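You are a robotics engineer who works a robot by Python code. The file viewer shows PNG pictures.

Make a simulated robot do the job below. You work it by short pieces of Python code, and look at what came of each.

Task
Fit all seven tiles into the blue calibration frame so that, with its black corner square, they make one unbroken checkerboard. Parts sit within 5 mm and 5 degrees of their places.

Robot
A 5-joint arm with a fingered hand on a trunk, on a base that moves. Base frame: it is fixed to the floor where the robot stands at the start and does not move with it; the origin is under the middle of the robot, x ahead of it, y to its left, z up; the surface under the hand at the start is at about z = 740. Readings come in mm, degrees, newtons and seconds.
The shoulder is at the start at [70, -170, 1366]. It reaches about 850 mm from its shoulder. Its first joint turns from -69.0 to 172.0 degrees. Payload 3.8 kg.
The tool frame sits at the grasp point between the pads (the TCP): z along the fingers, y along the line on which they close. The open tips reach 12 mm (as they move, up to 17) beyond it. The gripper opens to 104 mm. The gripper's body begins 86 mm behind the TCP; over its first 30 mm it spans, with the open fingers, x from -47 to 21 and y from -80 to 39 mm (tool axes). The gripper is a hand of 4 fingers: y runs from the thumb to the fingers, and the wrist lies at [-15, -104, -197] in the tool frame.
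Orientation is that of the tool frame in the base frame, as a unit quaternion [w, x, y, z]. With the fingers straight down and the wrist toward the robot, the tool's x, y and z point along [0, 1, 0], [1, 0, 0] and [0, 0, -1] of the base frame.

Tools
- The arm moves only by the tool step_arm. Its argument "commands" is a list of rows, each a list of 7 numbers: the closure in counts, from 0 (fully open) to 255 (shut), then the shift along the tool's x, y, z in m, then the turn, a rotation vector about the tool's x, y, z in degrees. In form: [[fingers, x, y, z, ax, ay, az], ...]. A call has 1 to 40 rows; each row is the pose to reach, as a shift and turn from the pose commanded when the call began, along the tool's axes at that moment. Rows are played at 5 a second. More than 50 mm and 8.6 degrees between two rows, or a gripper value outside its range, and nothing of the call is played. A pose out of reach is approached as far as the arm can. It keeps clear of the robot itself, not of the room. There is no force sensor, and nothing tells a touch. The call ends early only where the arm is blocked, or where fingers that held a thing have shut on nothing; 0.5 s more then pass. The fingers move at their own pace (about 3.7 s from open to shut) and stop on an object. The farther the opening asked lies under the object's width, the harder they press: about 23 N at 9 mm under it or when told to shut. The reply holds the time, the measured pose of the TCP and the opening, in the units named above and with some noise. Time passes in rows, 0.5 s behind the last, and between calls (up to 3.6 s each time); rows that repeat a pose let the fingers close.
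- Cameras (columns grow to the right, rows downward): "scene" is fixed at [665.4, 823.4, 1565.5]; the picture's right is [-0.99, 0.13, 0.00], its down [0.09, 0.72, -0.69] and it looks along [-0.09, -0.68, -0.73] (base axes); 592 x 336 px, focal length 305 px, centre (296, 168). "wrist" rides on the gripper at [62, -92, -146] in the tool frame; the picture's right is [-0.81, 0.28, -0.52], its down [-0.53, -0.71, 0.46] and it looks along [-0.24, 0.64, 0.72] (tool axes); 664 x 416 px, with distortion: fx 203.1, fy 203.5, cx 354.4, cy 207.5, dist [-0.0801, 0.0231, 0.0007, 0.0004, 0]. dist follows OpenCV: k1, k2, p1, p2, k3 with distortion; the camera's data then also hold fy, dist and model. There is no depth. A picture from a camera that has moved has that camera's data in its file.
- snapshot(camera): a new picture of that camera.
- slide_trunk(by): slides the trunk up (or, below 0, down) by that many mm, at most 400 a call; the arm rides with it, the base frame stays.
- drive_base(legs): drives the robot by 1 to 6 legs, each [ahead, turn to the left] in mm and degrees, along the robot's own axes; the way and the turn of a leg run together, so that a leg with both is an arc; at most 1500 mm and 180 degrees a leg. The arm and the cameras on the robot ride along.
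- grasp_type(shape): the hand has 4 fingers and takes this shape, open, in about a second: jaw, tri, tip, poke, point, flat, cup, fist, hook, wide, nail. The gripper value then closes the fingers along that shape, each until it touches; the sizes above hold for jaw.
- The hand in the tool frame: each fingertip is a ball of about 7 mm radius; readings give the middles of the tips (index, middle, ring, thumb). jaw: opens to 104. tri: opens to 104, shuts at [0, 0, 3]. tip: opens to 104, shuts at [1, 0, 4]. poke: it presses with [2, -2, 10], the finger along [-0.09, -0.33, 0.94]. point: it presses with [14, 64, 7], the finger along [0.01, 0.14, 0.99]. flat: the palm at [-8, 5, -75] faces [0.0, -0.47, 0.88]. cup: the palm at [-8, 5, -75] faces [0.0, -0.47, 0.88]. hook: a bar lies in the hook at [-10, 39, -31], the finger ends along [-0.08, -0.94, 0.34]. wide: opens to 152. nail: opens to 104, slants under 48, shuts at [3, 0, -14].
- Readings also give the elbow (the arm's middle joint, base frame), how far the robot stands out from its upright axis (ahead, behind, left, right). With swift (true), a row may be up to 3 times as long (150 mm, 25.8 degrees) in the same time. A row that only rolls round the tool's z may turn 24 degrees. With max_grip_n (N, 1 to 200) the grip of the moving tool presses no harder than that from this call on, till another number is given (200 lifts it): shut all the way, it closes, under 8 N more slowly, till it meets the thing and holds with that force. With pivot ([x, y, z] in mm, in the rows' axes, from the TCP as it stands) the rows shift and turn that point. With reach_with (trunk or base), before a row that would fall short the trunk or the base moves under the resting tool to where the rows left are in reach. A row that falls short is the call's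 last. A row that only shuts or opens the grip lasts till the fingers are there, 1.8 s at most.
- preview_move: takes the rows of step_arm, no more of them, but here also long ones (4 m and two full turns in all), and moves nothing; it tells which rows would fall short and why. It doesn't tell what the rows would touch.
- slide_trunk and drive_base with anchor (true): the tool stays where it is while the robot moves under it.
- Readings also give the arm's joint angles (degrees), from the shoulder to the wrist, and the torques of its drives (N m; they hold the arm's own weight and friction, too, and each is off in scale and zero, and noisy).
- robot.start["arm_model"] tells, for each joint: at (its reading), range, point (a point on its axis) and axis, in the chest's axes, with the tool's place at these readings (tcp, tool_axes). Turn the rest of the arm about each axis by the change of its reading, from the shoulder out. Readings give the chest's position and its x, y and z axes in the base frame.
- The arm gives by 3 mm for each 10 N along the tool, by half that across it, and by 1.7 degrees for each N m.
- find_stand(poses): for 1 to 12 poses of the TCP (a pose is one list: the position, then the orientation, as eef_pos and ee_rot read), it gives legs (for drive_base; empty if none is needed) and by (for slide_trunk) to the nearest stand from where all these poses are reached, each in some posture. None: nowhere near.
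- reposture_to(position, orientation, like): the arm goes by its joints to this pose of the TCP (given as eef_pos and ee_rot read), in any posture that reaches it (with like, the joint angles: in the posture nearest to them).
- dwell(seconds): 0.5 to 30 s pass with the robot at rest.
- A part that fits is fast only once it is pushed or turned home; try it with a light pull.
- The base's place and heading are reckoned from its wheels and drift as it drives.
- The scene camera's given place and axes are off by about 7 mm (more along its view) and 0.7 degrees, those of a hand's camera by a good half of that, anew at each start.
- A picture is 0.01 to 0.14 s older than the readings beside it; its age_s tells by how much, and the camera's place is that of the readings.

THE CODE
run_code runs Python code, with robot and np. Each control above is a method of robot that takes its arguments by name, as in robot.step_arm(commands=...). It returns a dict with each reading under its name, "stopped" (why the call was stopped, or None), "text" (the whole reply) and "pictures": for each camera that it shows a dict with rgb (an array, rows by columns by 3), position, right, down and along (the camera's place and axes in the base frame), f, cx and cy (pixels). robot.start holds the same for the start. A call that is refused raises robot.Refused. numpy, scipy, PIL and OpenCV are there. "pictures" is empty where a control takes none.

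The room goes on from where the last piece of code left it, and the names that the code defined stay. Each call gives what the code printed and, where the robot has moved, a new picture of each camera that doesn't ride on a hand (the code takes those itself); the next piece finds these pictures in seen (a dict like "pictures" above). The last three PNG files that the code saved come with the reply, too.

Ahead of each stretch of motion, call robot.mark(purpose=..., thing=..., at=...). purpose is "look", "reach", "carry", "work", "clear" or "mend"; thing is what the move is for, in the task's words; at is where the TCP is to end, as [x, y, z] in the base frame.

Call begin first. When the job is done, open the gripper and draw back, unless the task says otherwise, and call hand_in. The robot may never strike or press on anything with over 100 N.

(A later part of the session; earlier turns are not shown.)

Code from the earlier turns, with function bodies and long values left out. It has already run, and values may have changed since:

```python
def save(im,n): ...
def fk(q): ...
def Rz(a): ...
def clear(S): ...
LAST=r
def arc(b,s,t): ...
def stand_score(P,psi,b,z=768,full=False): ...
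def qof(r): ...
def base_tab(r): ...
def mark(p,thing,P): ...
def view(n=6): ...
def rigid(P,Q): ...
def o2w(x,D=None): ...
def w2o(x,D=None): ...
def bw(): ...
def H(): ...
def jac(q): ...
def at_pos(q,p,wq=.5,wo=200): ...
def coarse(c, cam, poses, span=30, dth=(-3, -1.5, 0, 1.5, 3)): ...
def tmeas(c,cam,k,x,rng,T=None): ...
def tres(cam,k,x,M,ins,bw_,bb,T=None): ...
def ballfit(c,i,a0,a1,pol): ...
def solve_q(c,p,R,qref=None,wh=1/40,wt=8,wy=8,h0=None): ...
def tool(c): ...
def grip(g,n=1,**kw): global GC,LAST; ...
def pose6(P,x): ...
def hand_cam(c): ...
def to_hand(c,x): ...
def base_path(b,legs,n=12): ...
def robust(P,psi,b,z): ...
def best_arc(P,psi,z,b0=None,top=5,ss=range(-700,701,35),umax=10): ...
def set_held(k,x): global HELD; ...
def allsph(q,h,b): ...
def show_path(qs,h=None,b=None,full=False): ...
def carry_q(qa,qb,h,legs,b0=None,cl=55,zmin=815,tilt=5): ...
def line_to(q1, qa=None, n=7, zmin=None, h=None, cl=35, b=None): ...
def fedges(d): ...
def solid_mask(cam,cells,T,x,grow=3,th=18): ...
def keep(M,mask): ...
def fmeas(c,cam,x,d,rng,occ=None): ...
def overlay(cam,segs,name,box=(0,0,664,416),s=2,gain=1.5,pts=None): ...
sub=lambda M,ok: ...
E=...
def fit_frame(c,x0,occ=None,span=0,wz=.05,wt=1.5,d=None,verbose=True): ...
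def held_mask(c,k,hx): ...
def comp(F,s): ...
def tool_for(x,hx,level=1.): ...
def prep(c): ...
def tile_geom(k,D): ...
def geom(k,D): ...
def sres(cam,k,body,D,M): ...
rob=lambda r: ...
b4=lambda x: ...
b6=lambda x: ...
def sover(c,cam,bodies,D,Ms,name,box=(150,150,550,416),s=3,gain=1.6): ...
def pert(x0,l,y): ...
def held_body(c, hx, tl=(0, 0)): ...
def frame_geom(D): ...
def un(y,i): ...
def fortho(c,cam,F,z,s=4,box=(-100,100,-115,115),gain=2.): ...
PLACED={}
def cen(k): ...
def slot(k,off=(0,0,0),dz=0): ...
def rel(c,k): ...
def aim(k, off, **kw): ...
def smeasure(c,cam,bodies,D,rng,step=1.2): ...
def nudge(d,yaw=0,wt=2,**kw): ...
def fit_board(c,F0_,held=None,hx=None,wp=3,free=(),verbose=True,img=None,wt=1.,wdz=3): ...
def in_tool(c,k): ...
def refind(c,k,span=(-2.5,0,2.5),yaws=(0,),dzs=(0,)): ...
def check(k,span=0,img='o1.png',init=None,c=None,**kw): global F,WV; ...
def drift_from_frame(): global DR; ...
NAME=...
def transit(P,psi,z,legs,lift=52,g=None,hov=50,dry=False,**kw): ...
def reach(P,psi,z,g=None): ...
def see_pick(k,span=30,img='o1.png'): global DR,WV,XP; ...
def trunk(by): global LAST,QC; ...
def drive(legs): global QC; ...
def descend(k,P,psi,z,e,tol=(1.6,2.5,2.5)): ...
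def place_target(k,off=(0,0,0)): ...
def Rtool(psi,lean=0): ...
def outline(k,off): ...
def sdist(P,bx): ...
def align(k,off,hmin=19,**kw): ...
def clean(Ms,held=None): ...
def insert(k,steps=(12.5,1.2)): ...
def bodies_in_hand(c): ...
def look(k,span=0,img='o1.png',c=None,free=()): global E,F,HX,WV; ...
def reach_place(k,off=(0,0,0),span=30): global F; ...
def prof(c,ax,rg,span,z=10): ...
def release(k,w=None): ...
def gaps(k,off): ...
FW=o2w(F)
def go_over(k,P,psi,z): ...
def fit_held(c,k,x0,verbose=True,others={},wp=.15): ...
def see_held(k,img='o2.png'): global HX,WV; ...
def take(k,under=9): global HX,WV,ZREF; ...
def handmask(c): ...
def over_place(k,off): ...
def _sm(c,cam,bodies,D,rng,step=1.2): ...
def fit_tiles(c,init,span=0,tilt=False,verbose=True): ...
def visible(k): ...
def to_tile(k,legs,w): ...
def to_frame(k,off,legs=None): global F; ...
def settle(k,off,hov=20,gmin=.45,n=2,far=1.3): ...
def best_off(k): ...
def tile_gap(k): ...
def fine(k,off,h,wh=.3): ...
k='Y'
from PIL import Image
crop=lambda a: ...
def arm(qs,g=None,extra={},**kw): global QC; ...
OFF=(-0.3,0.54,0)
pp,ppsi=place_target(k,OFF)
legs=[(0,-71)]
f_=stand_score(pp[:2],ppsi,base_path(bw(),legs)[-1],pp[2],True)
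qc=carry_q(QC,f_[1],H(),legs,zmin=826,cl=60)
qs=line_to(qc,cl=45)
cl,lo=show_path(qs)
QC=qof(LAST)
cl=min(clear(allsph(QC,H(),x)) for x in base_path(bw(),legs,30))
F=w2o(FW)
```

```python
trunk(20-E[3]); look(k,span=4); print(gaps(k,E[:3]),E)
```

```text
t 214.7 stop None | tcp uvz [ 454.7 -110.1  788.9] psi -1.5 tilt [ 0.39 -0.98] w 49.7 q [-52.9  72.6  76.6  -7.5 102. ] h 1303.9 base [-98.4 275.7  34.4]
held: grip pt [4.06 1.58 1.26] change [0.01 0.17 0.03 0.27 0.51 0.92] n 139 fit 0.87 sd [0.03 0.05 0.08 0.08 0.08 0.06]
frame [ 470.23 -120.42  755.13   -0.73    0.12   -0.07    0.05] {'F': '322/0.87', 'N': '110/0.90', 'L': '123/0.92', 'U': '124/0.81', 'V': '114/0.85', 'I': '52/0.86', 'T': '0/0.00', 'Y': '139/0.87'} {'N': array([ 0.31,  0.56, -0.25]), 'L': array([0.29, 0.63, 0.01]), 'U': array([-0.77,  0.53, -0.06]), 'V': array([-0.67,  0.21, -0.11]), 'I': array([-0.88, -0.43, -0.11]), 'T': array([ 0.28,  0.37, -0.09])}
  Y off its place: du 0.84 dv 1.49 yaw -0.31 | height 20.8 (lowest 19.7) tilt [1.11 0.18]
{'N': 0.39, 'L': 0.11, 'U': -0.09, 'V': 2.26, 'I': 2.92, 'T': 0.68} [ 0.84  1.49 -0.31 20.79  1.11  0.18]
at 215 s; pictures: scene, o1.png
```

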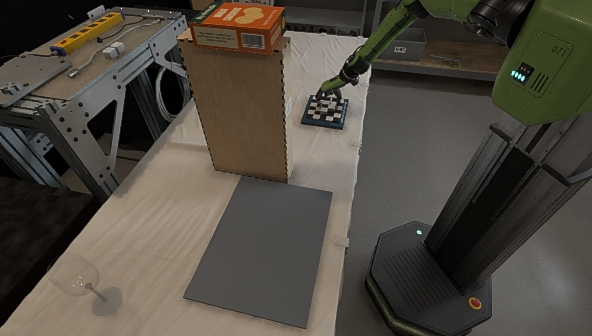

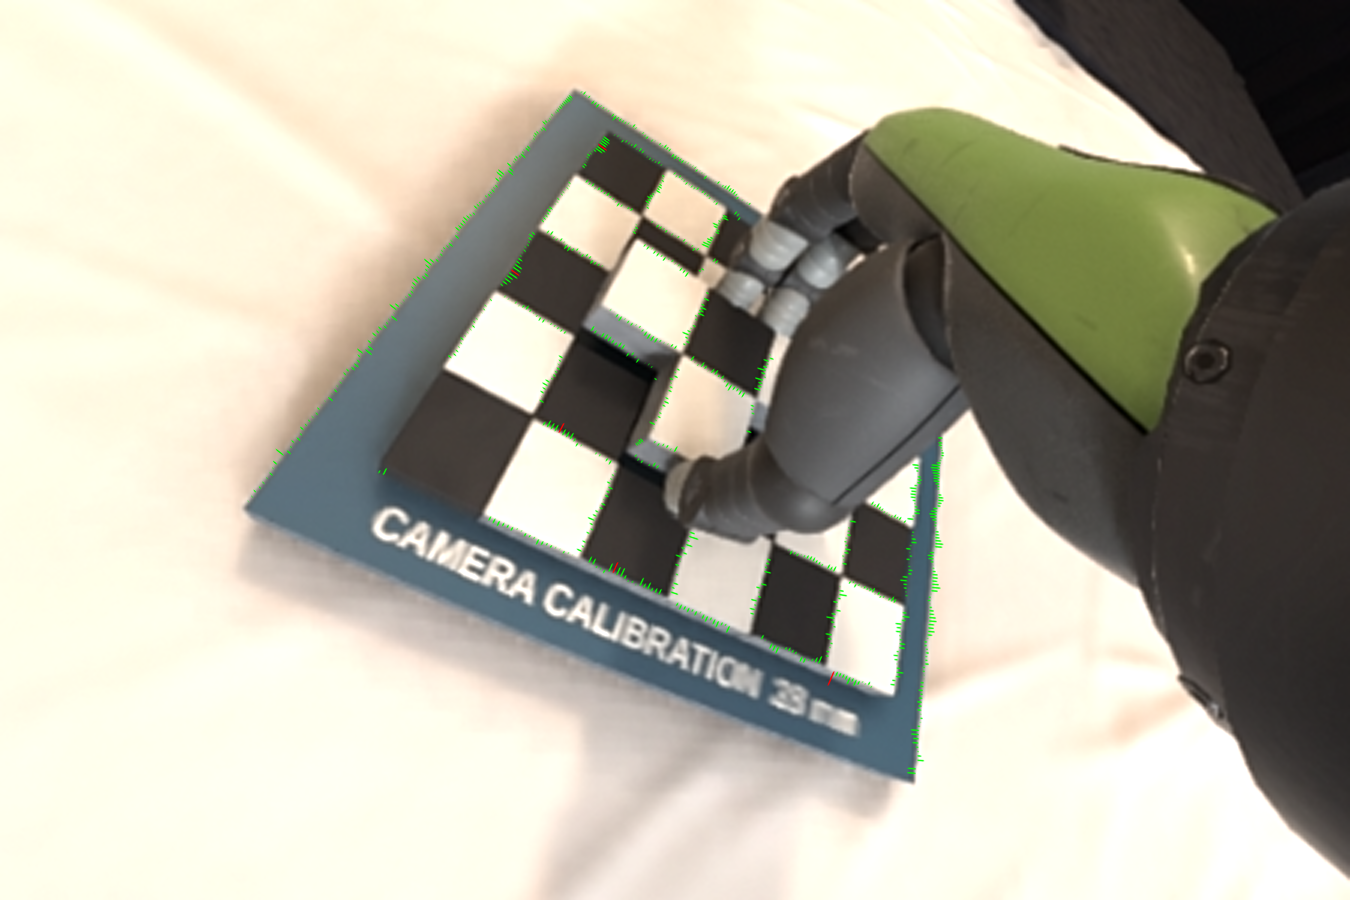

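```python
fine(k,OFF,19); print(E,tile_gap(k))
```

```text
q [-52.57  72.09  77.07  -8.81 100.51] dq [ 0.33 -0.51  0.47 -1.31 -1.49] trunk -19.1 left over mm [-0.  0.  0.] deg [-0.03 -0.05  0.  ]
t 215.5 stop None | tcp uvz [ 452.3 -111.1  786. ] psi -1.1 tilt [-0.66 -0.86] w 49.7 q [-52.6  72.1  76.8  -8.4 100.4] h 1303.9 base [-98.1 275.5  34.4]
held: grip pt [4.09 1.51 1.2 ] change [ 0.03 -0.06 -0.05  0.1   0.2  -0.02] n 144 fit 0.87 sd [0.03 0.05 0.08 0.09 0.08 0.05]
frame [ 470.61 -120.87  755.54   -0.5     0.17    0.19    0.02] {'F': '320/0.89', 'N': '113/0.89', 'L': '132/0.91', 'U': '123/0.83', 'V': '107/0.84', 'I': '51/0.88', 'T': '0/0.00', 'Y': '143/0.87'} {'N': array([ 0.33,  0.56, -0.27]), 'L': array([ 0.28,  0.64, -0.01]), 'U': array([-0.76,  0.58, -0.07]), 'V': array([-0.69,  0.22, -0.1 ]), 'I': array([-0.89, -0.43, -0.11]), 'T': array([ 0.28,  0.37, -0.09])}
  Y off its place: du -0.98 dv 0.11 yaw -0.02 | height 18.7 (lowest 18.4) tilt [0.37 0.13]
{'N': 2.12, 'L': 1.53, 'U': 0.61, 'V': 0.71, 'I': 1.59, 'T': 2.31}
[-0.98  0.11 -0.02 18.71  0.37  0.13] 0.61
at 216 s; pictures: scene, o1.png
```

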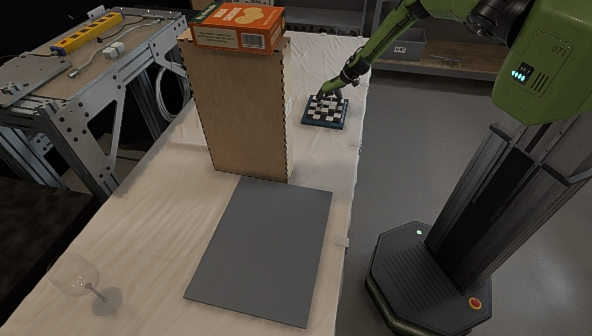

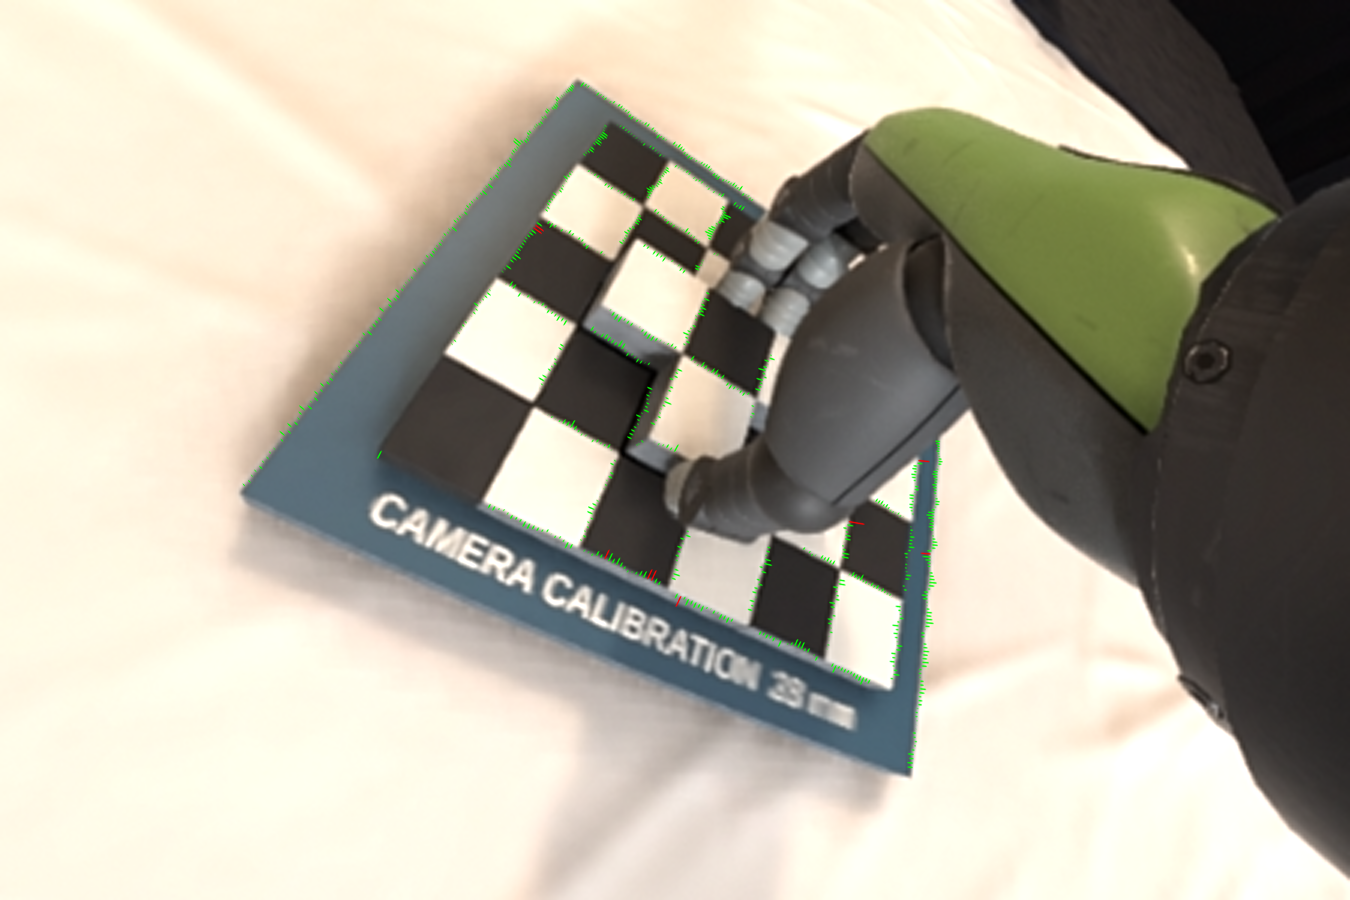

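```python
print(insert(k,steps=(12.8,)),E)
```

```text
t 216.2 stop None | tcp uvz [ 453.1 -110.6  779.8] psi -1.1 tilt [-0.73 -0.77] w 49.7 q [-52.5  72.1  76.8  -8.4 100.3] h 1297.8 base [-96.1 274.9  34.4]
held: grip pt [4.01 1.5  1.14] change [-0.08 -0.01 -0.07  0.04  0.22 -0.11] n 120 fit 0.87 sd [0.03 0.05 0.08 0.1  0.08 0.06]
frame [ 471.15 -121.48  755.14   -0.75    0.17    0.05    0.08] {'F': '336/0.90', 'N': '114/0.92', 'L': '131/0.91', 'U': '144/0.77', 'V': '109/0.82', 'I': '54/0.87', 'T': '0/0.00', 'Y': '120/0.87'} {'N': array([ 0.32,  0.55, -0.23]), 'L': array([0.29, 0.63, 0.01]), 'U': array([-0.72,  0.57, -0.08]), 'V': array([-0.68,  0.24, -0.06]), 'I': array([-0.89, -0.49, -0.11]), 'T': array([ 0.28,  0.37, -0.09])}
  Y off its place: du -0.41 dv 0.37 yaw 0.31 | height 12.9 (lowest 12.5) tilt [0.48 0.1 ]
{'N': 1.37, 'L': 1.18, 'U': 0.66, 'V': 1.47, 'I': 1.8, 'T': 1.39} [-0.61, 8.99, 0.03, -2.5, -0.04, 0.08, 0.18]
True [-0.41  0.37  0.31 12.9   0.48  0.1 ]
at 216 s; pictures: scene, o1.png
```

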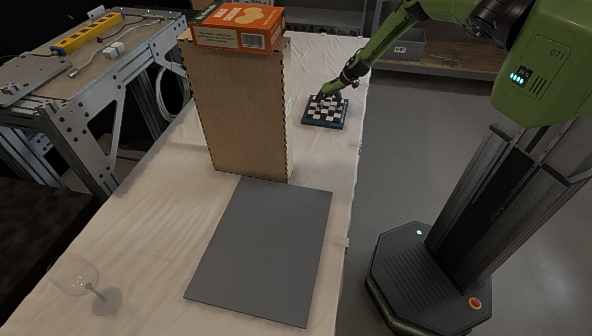

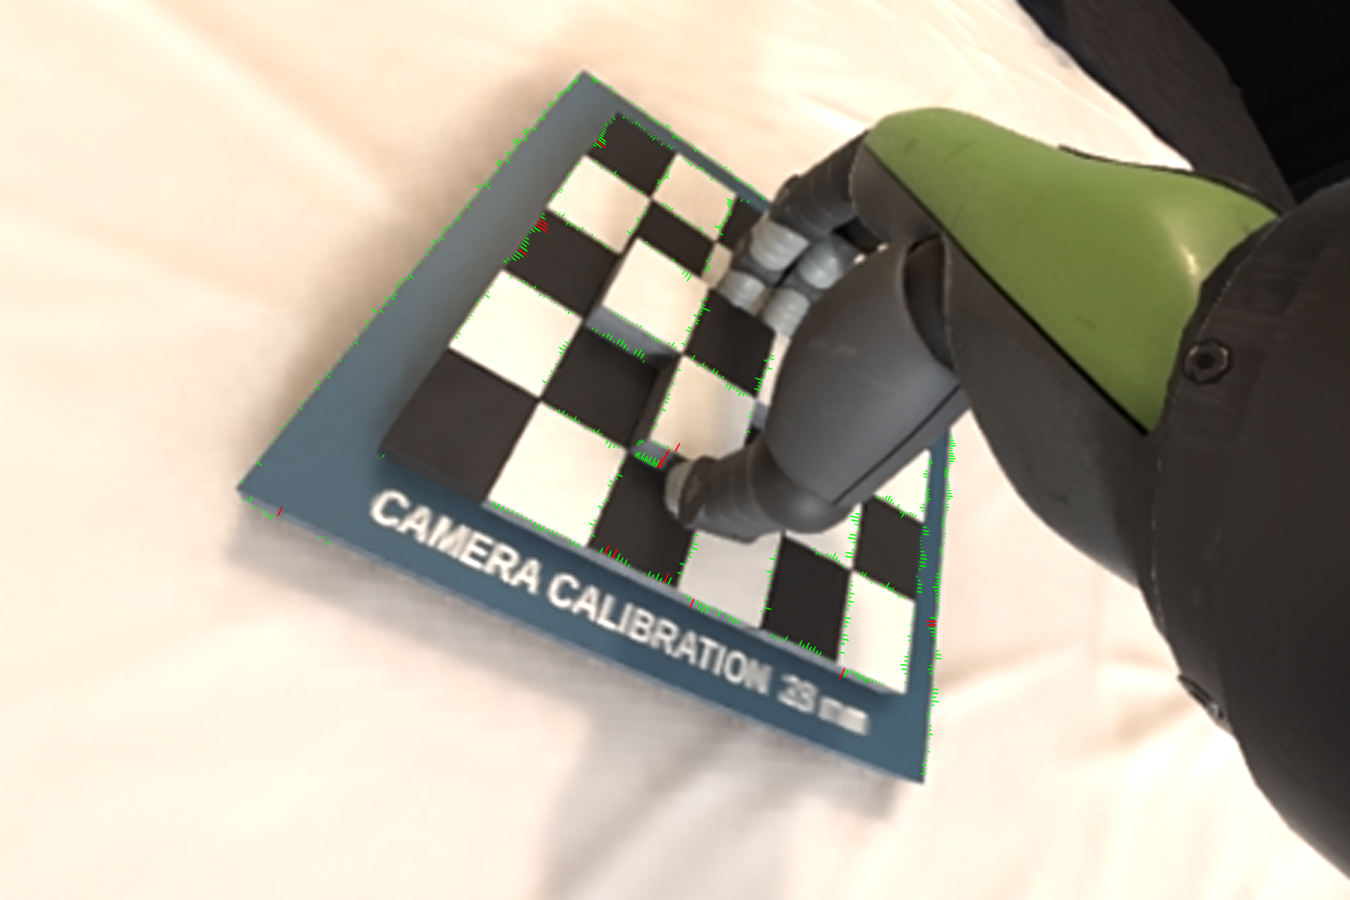

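```python
release(k,w=61); print(PLACED[k])
```

```text
t 218.2 stop None | tcp uvz [ 452.9 -110.2  779.4] psi -0.9 tilt [-0.76 -0.52] w 62.3 q [-52.1  71.6  76.7  -8.4  99.8] h 1296.9 base [-98.9 276.2  34.4]
[[9.3, 39.7, 4.0], [-9.2, 37.6, 3.7], [-25.2, -3.9, -66.0], [-0.1, -38.1, 2.8]]
frame [ 470.49 -121.64  755.73   -0.65    0.2     0.04    0.07] {'F': '358/0.90', 'N': '136/0.89', 'L': '136/0.92', 'U': '116/0.81', 'V': '108/0.86', 'I': '53/0.91', 'T': '0/0.00', 'Y': '141/0.88'} {'N': array([ 0.28,  0.53, -0.27]), 'L': array([0.32, 0.63, 0.  ]), 'U': array([-0.71,  0.59, -0.05]), 'V': array([-0.66,  0.25, -0.08]), 'I': array([-0.89, -0.47, -0.11]), 'T': array([ 0.28,  0.37, -0.09]), 'Y': array([-0.37,  1.03, -0.23])}
{'N': 1.62, 'L': 0.58, 'U': 0.41, 'V': 1.14, 'I': 2.49, 'T': 1.84}
[-0.37  1.03 -0.23]
at 218 s; pictures: scene, o1.png
```

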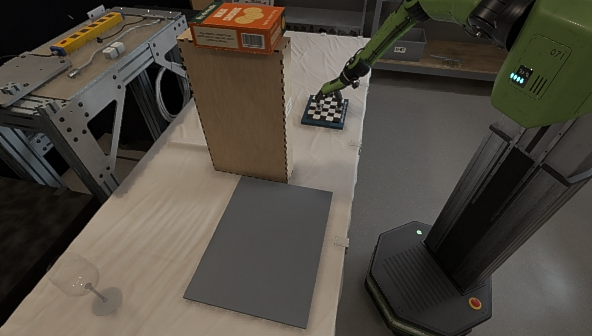

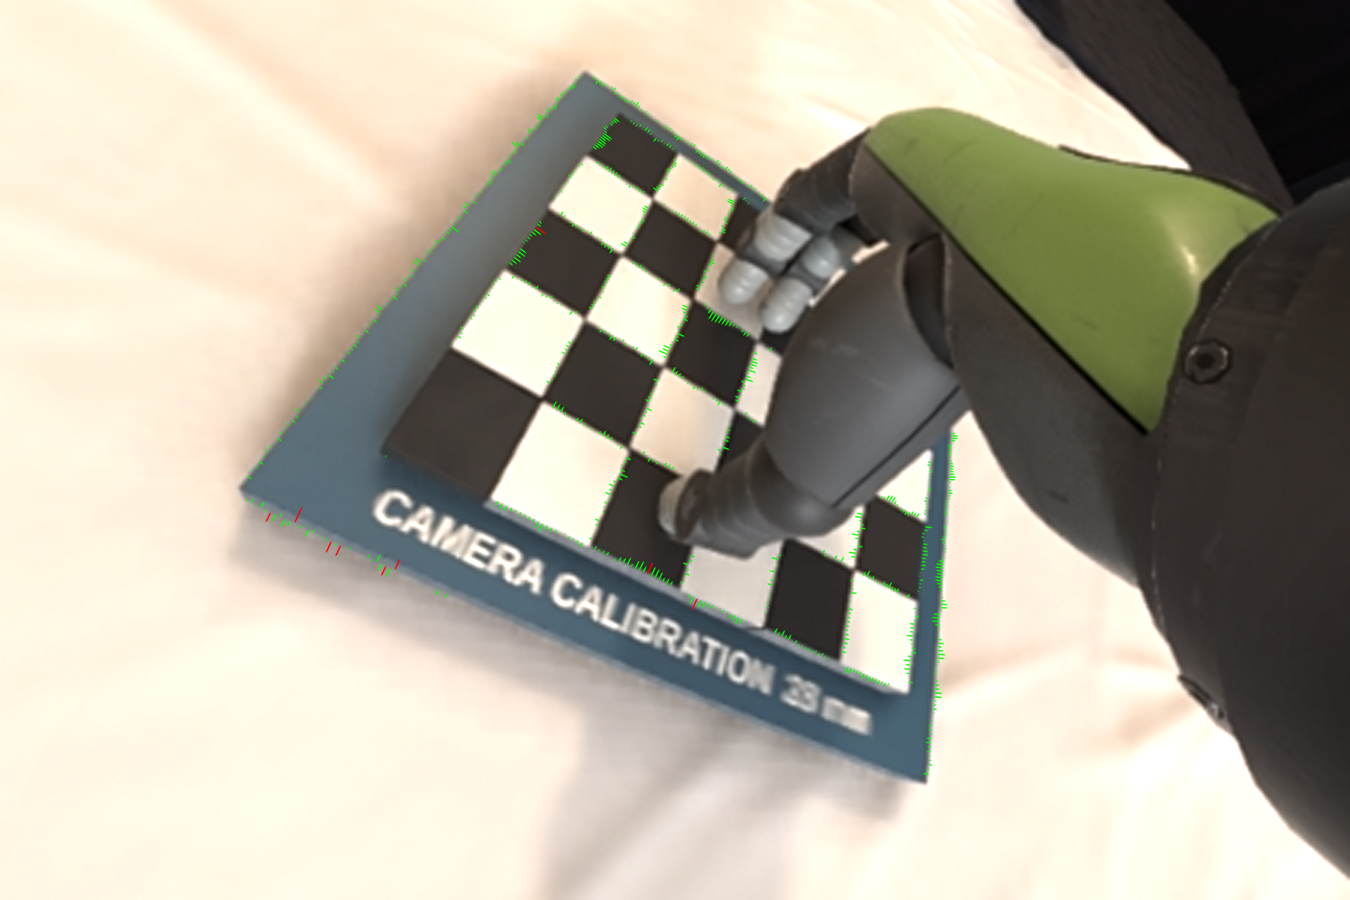

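```python
qe=np.array([-56.,72,92,-3,78]); hh=H()+110
qs=line_to(qe,h=hh,n=4); cl,lo=show_path(qs,h=hh); assert cl>60
b=base_tab(LAST); mark('clear',NAME[k],Rz(b[2])@fk(qe)[0]+[b[0],b[1],hh])
trunk(110); arm(line_to(qe,n=4),0,nmin=7)
WV=view(10); prep(WV); F=fit_frame(WV,F,None,span=8,verbose=False,wz=.5); F=fit_board(WV,F,verbose=False); F=fit_board(WV,F,free=tuple(PLACED),img='o1.png')
save(fortho(WV,WV['Fcam'],F,10),'o2.png')
```

```text
rows 6 box clear 200 lowest 871 tilt 4
t 220.1 stop None | tcp uvz [ 451.1 -112.4  890. ] psi -1.1 tilt [-0.66 -0.86] w 61.5 q [-52.6  71.9  76.9  -8.5 100.2] h 1407.3 base [-97.3 275.2  34.4]
t 221.9 stop None | tcp uvz [388.6   6.8 883.7] psi 29.0 tilt [ 2.6  -3.47] w 98.3 q [-56.   72.1  91.9  -3.1  78.1] h 1407.4 base [-97.5 275.4  34.4]
frame [ 470.76 -120.31  756.21   -0.74    0.13    0.06    0.02] {'F': '367/0.91', 'N': '51/0.95', 'L': '0/0.00', 'U': '112/0.85', 'V': '146/0.93', 'I': '98/0.93', 'T': '185/0.94', 'Y': '110/0.95'} {'N': array([ 0.35,  0.28, -0.42]), 'L': array([0.29, 0.61, 0.02]), 'U': array([-0.61,  0.39, -0.06]), 'V': array([-0.63,  0.14,  0.01]), 'I': array([-0.81, -0.54, -0.11]), 'T': array([ 0.26,  0.29, -0.08]), 'Y': array([-0.35,  0.86, -0.34])}
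at 222 s; pictures: scene, o1.png, o2.png
```

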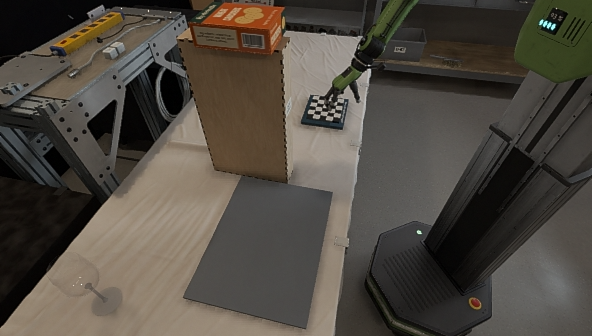

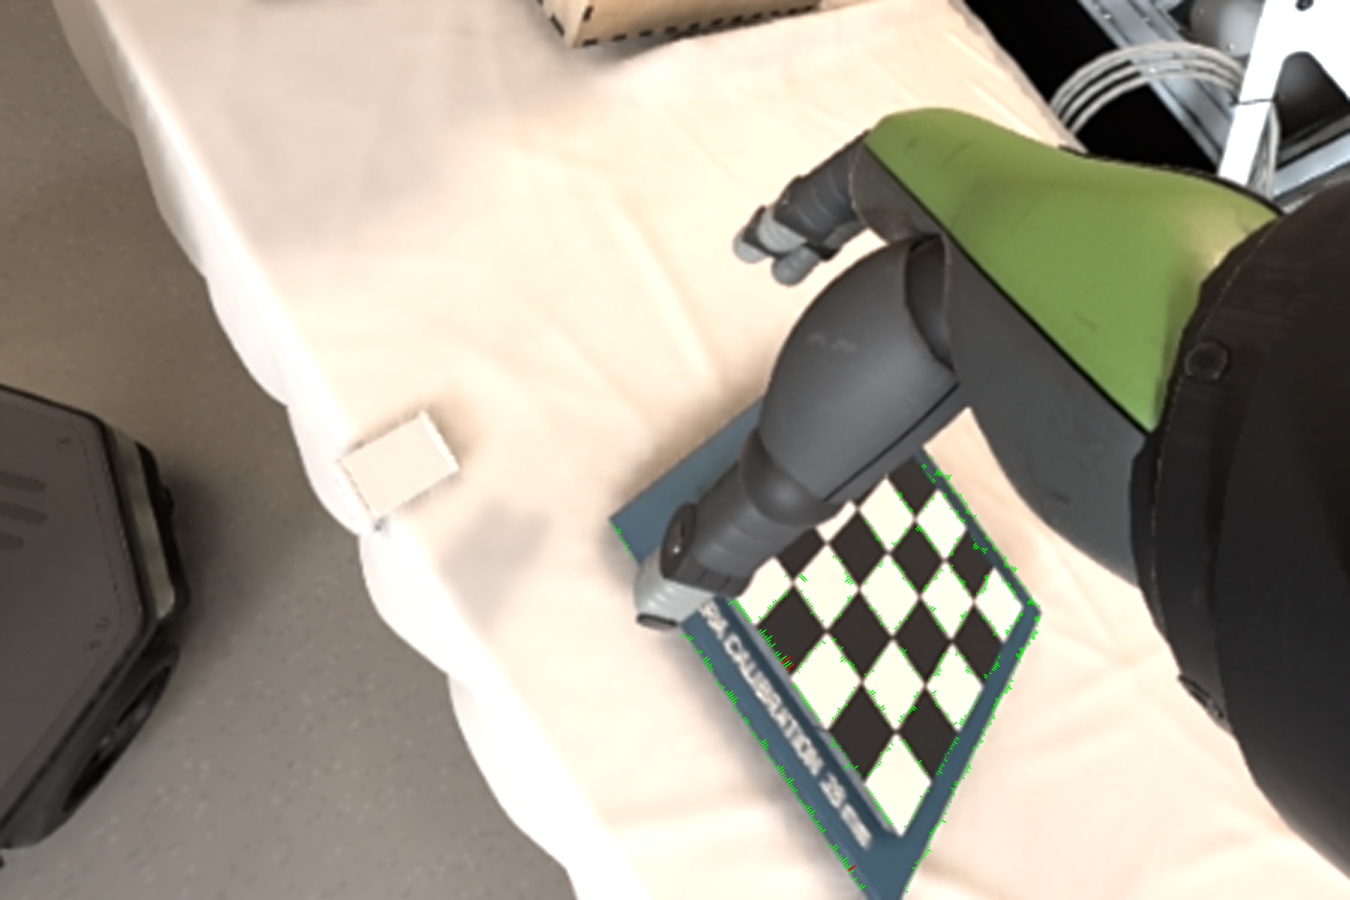

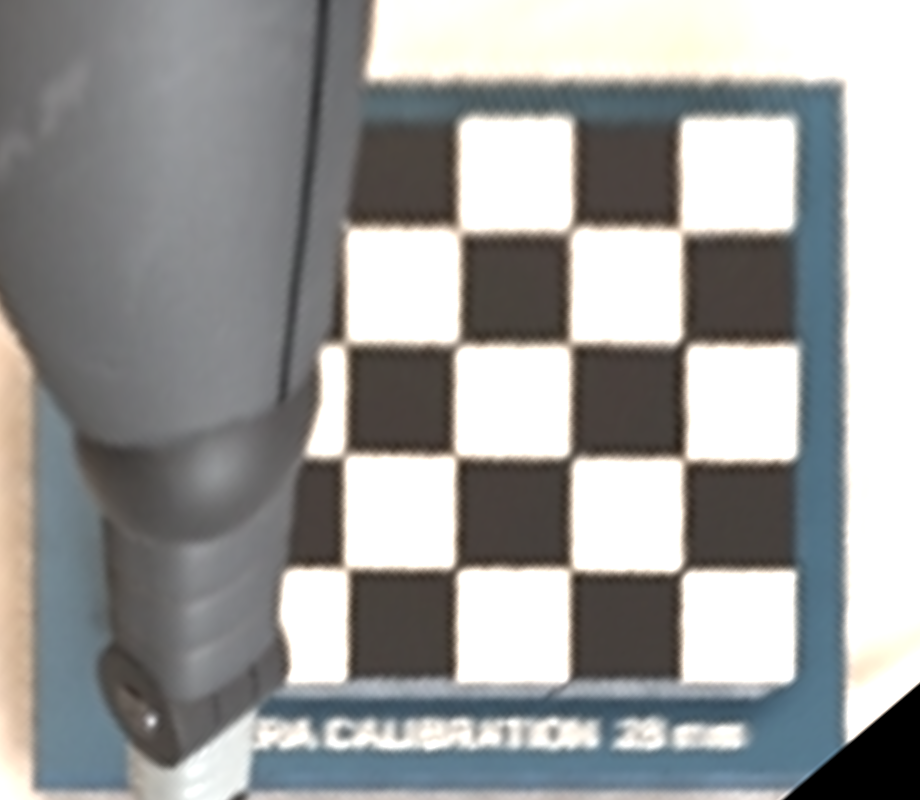

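```python
s0=robot.start['pictures']['scene']['rgb'].astype(float)
s1=np.mean([robot.snapshot(camera='scene')['pictures']['scene']['rgb'] for i in range(6)],0)
im=np.concatenate([s1[:,:400],np.clip(128+2*(s1-s0),0,255)[:,:400]],1).astype(np.uint8)
Image.fromarray(im).resize((im.shape[1]*2,im.shape[0]*2),Image.LANCZOS).save('o1.png')
```

```text
at 222 s; pictures: o1.png
```

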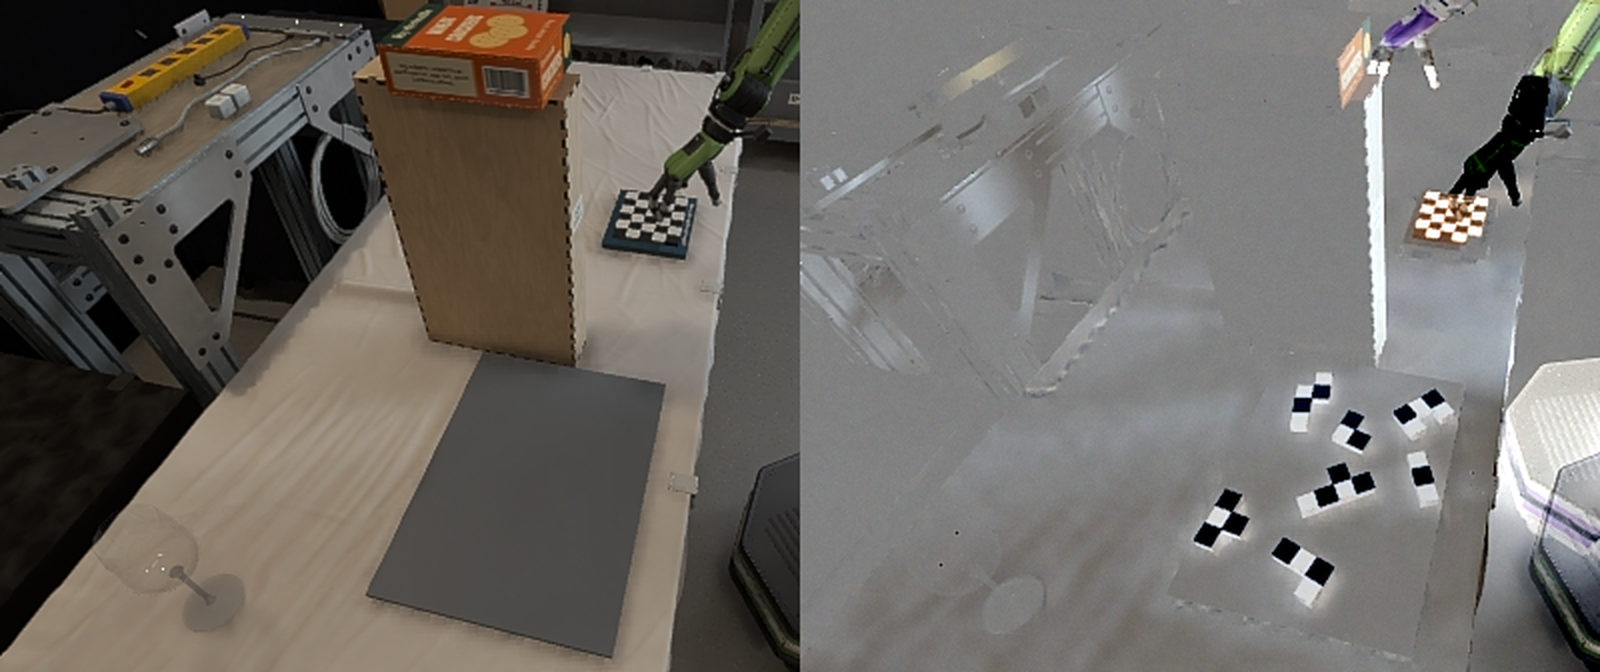

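Request:
hand_in()

```text
Handed in.
```

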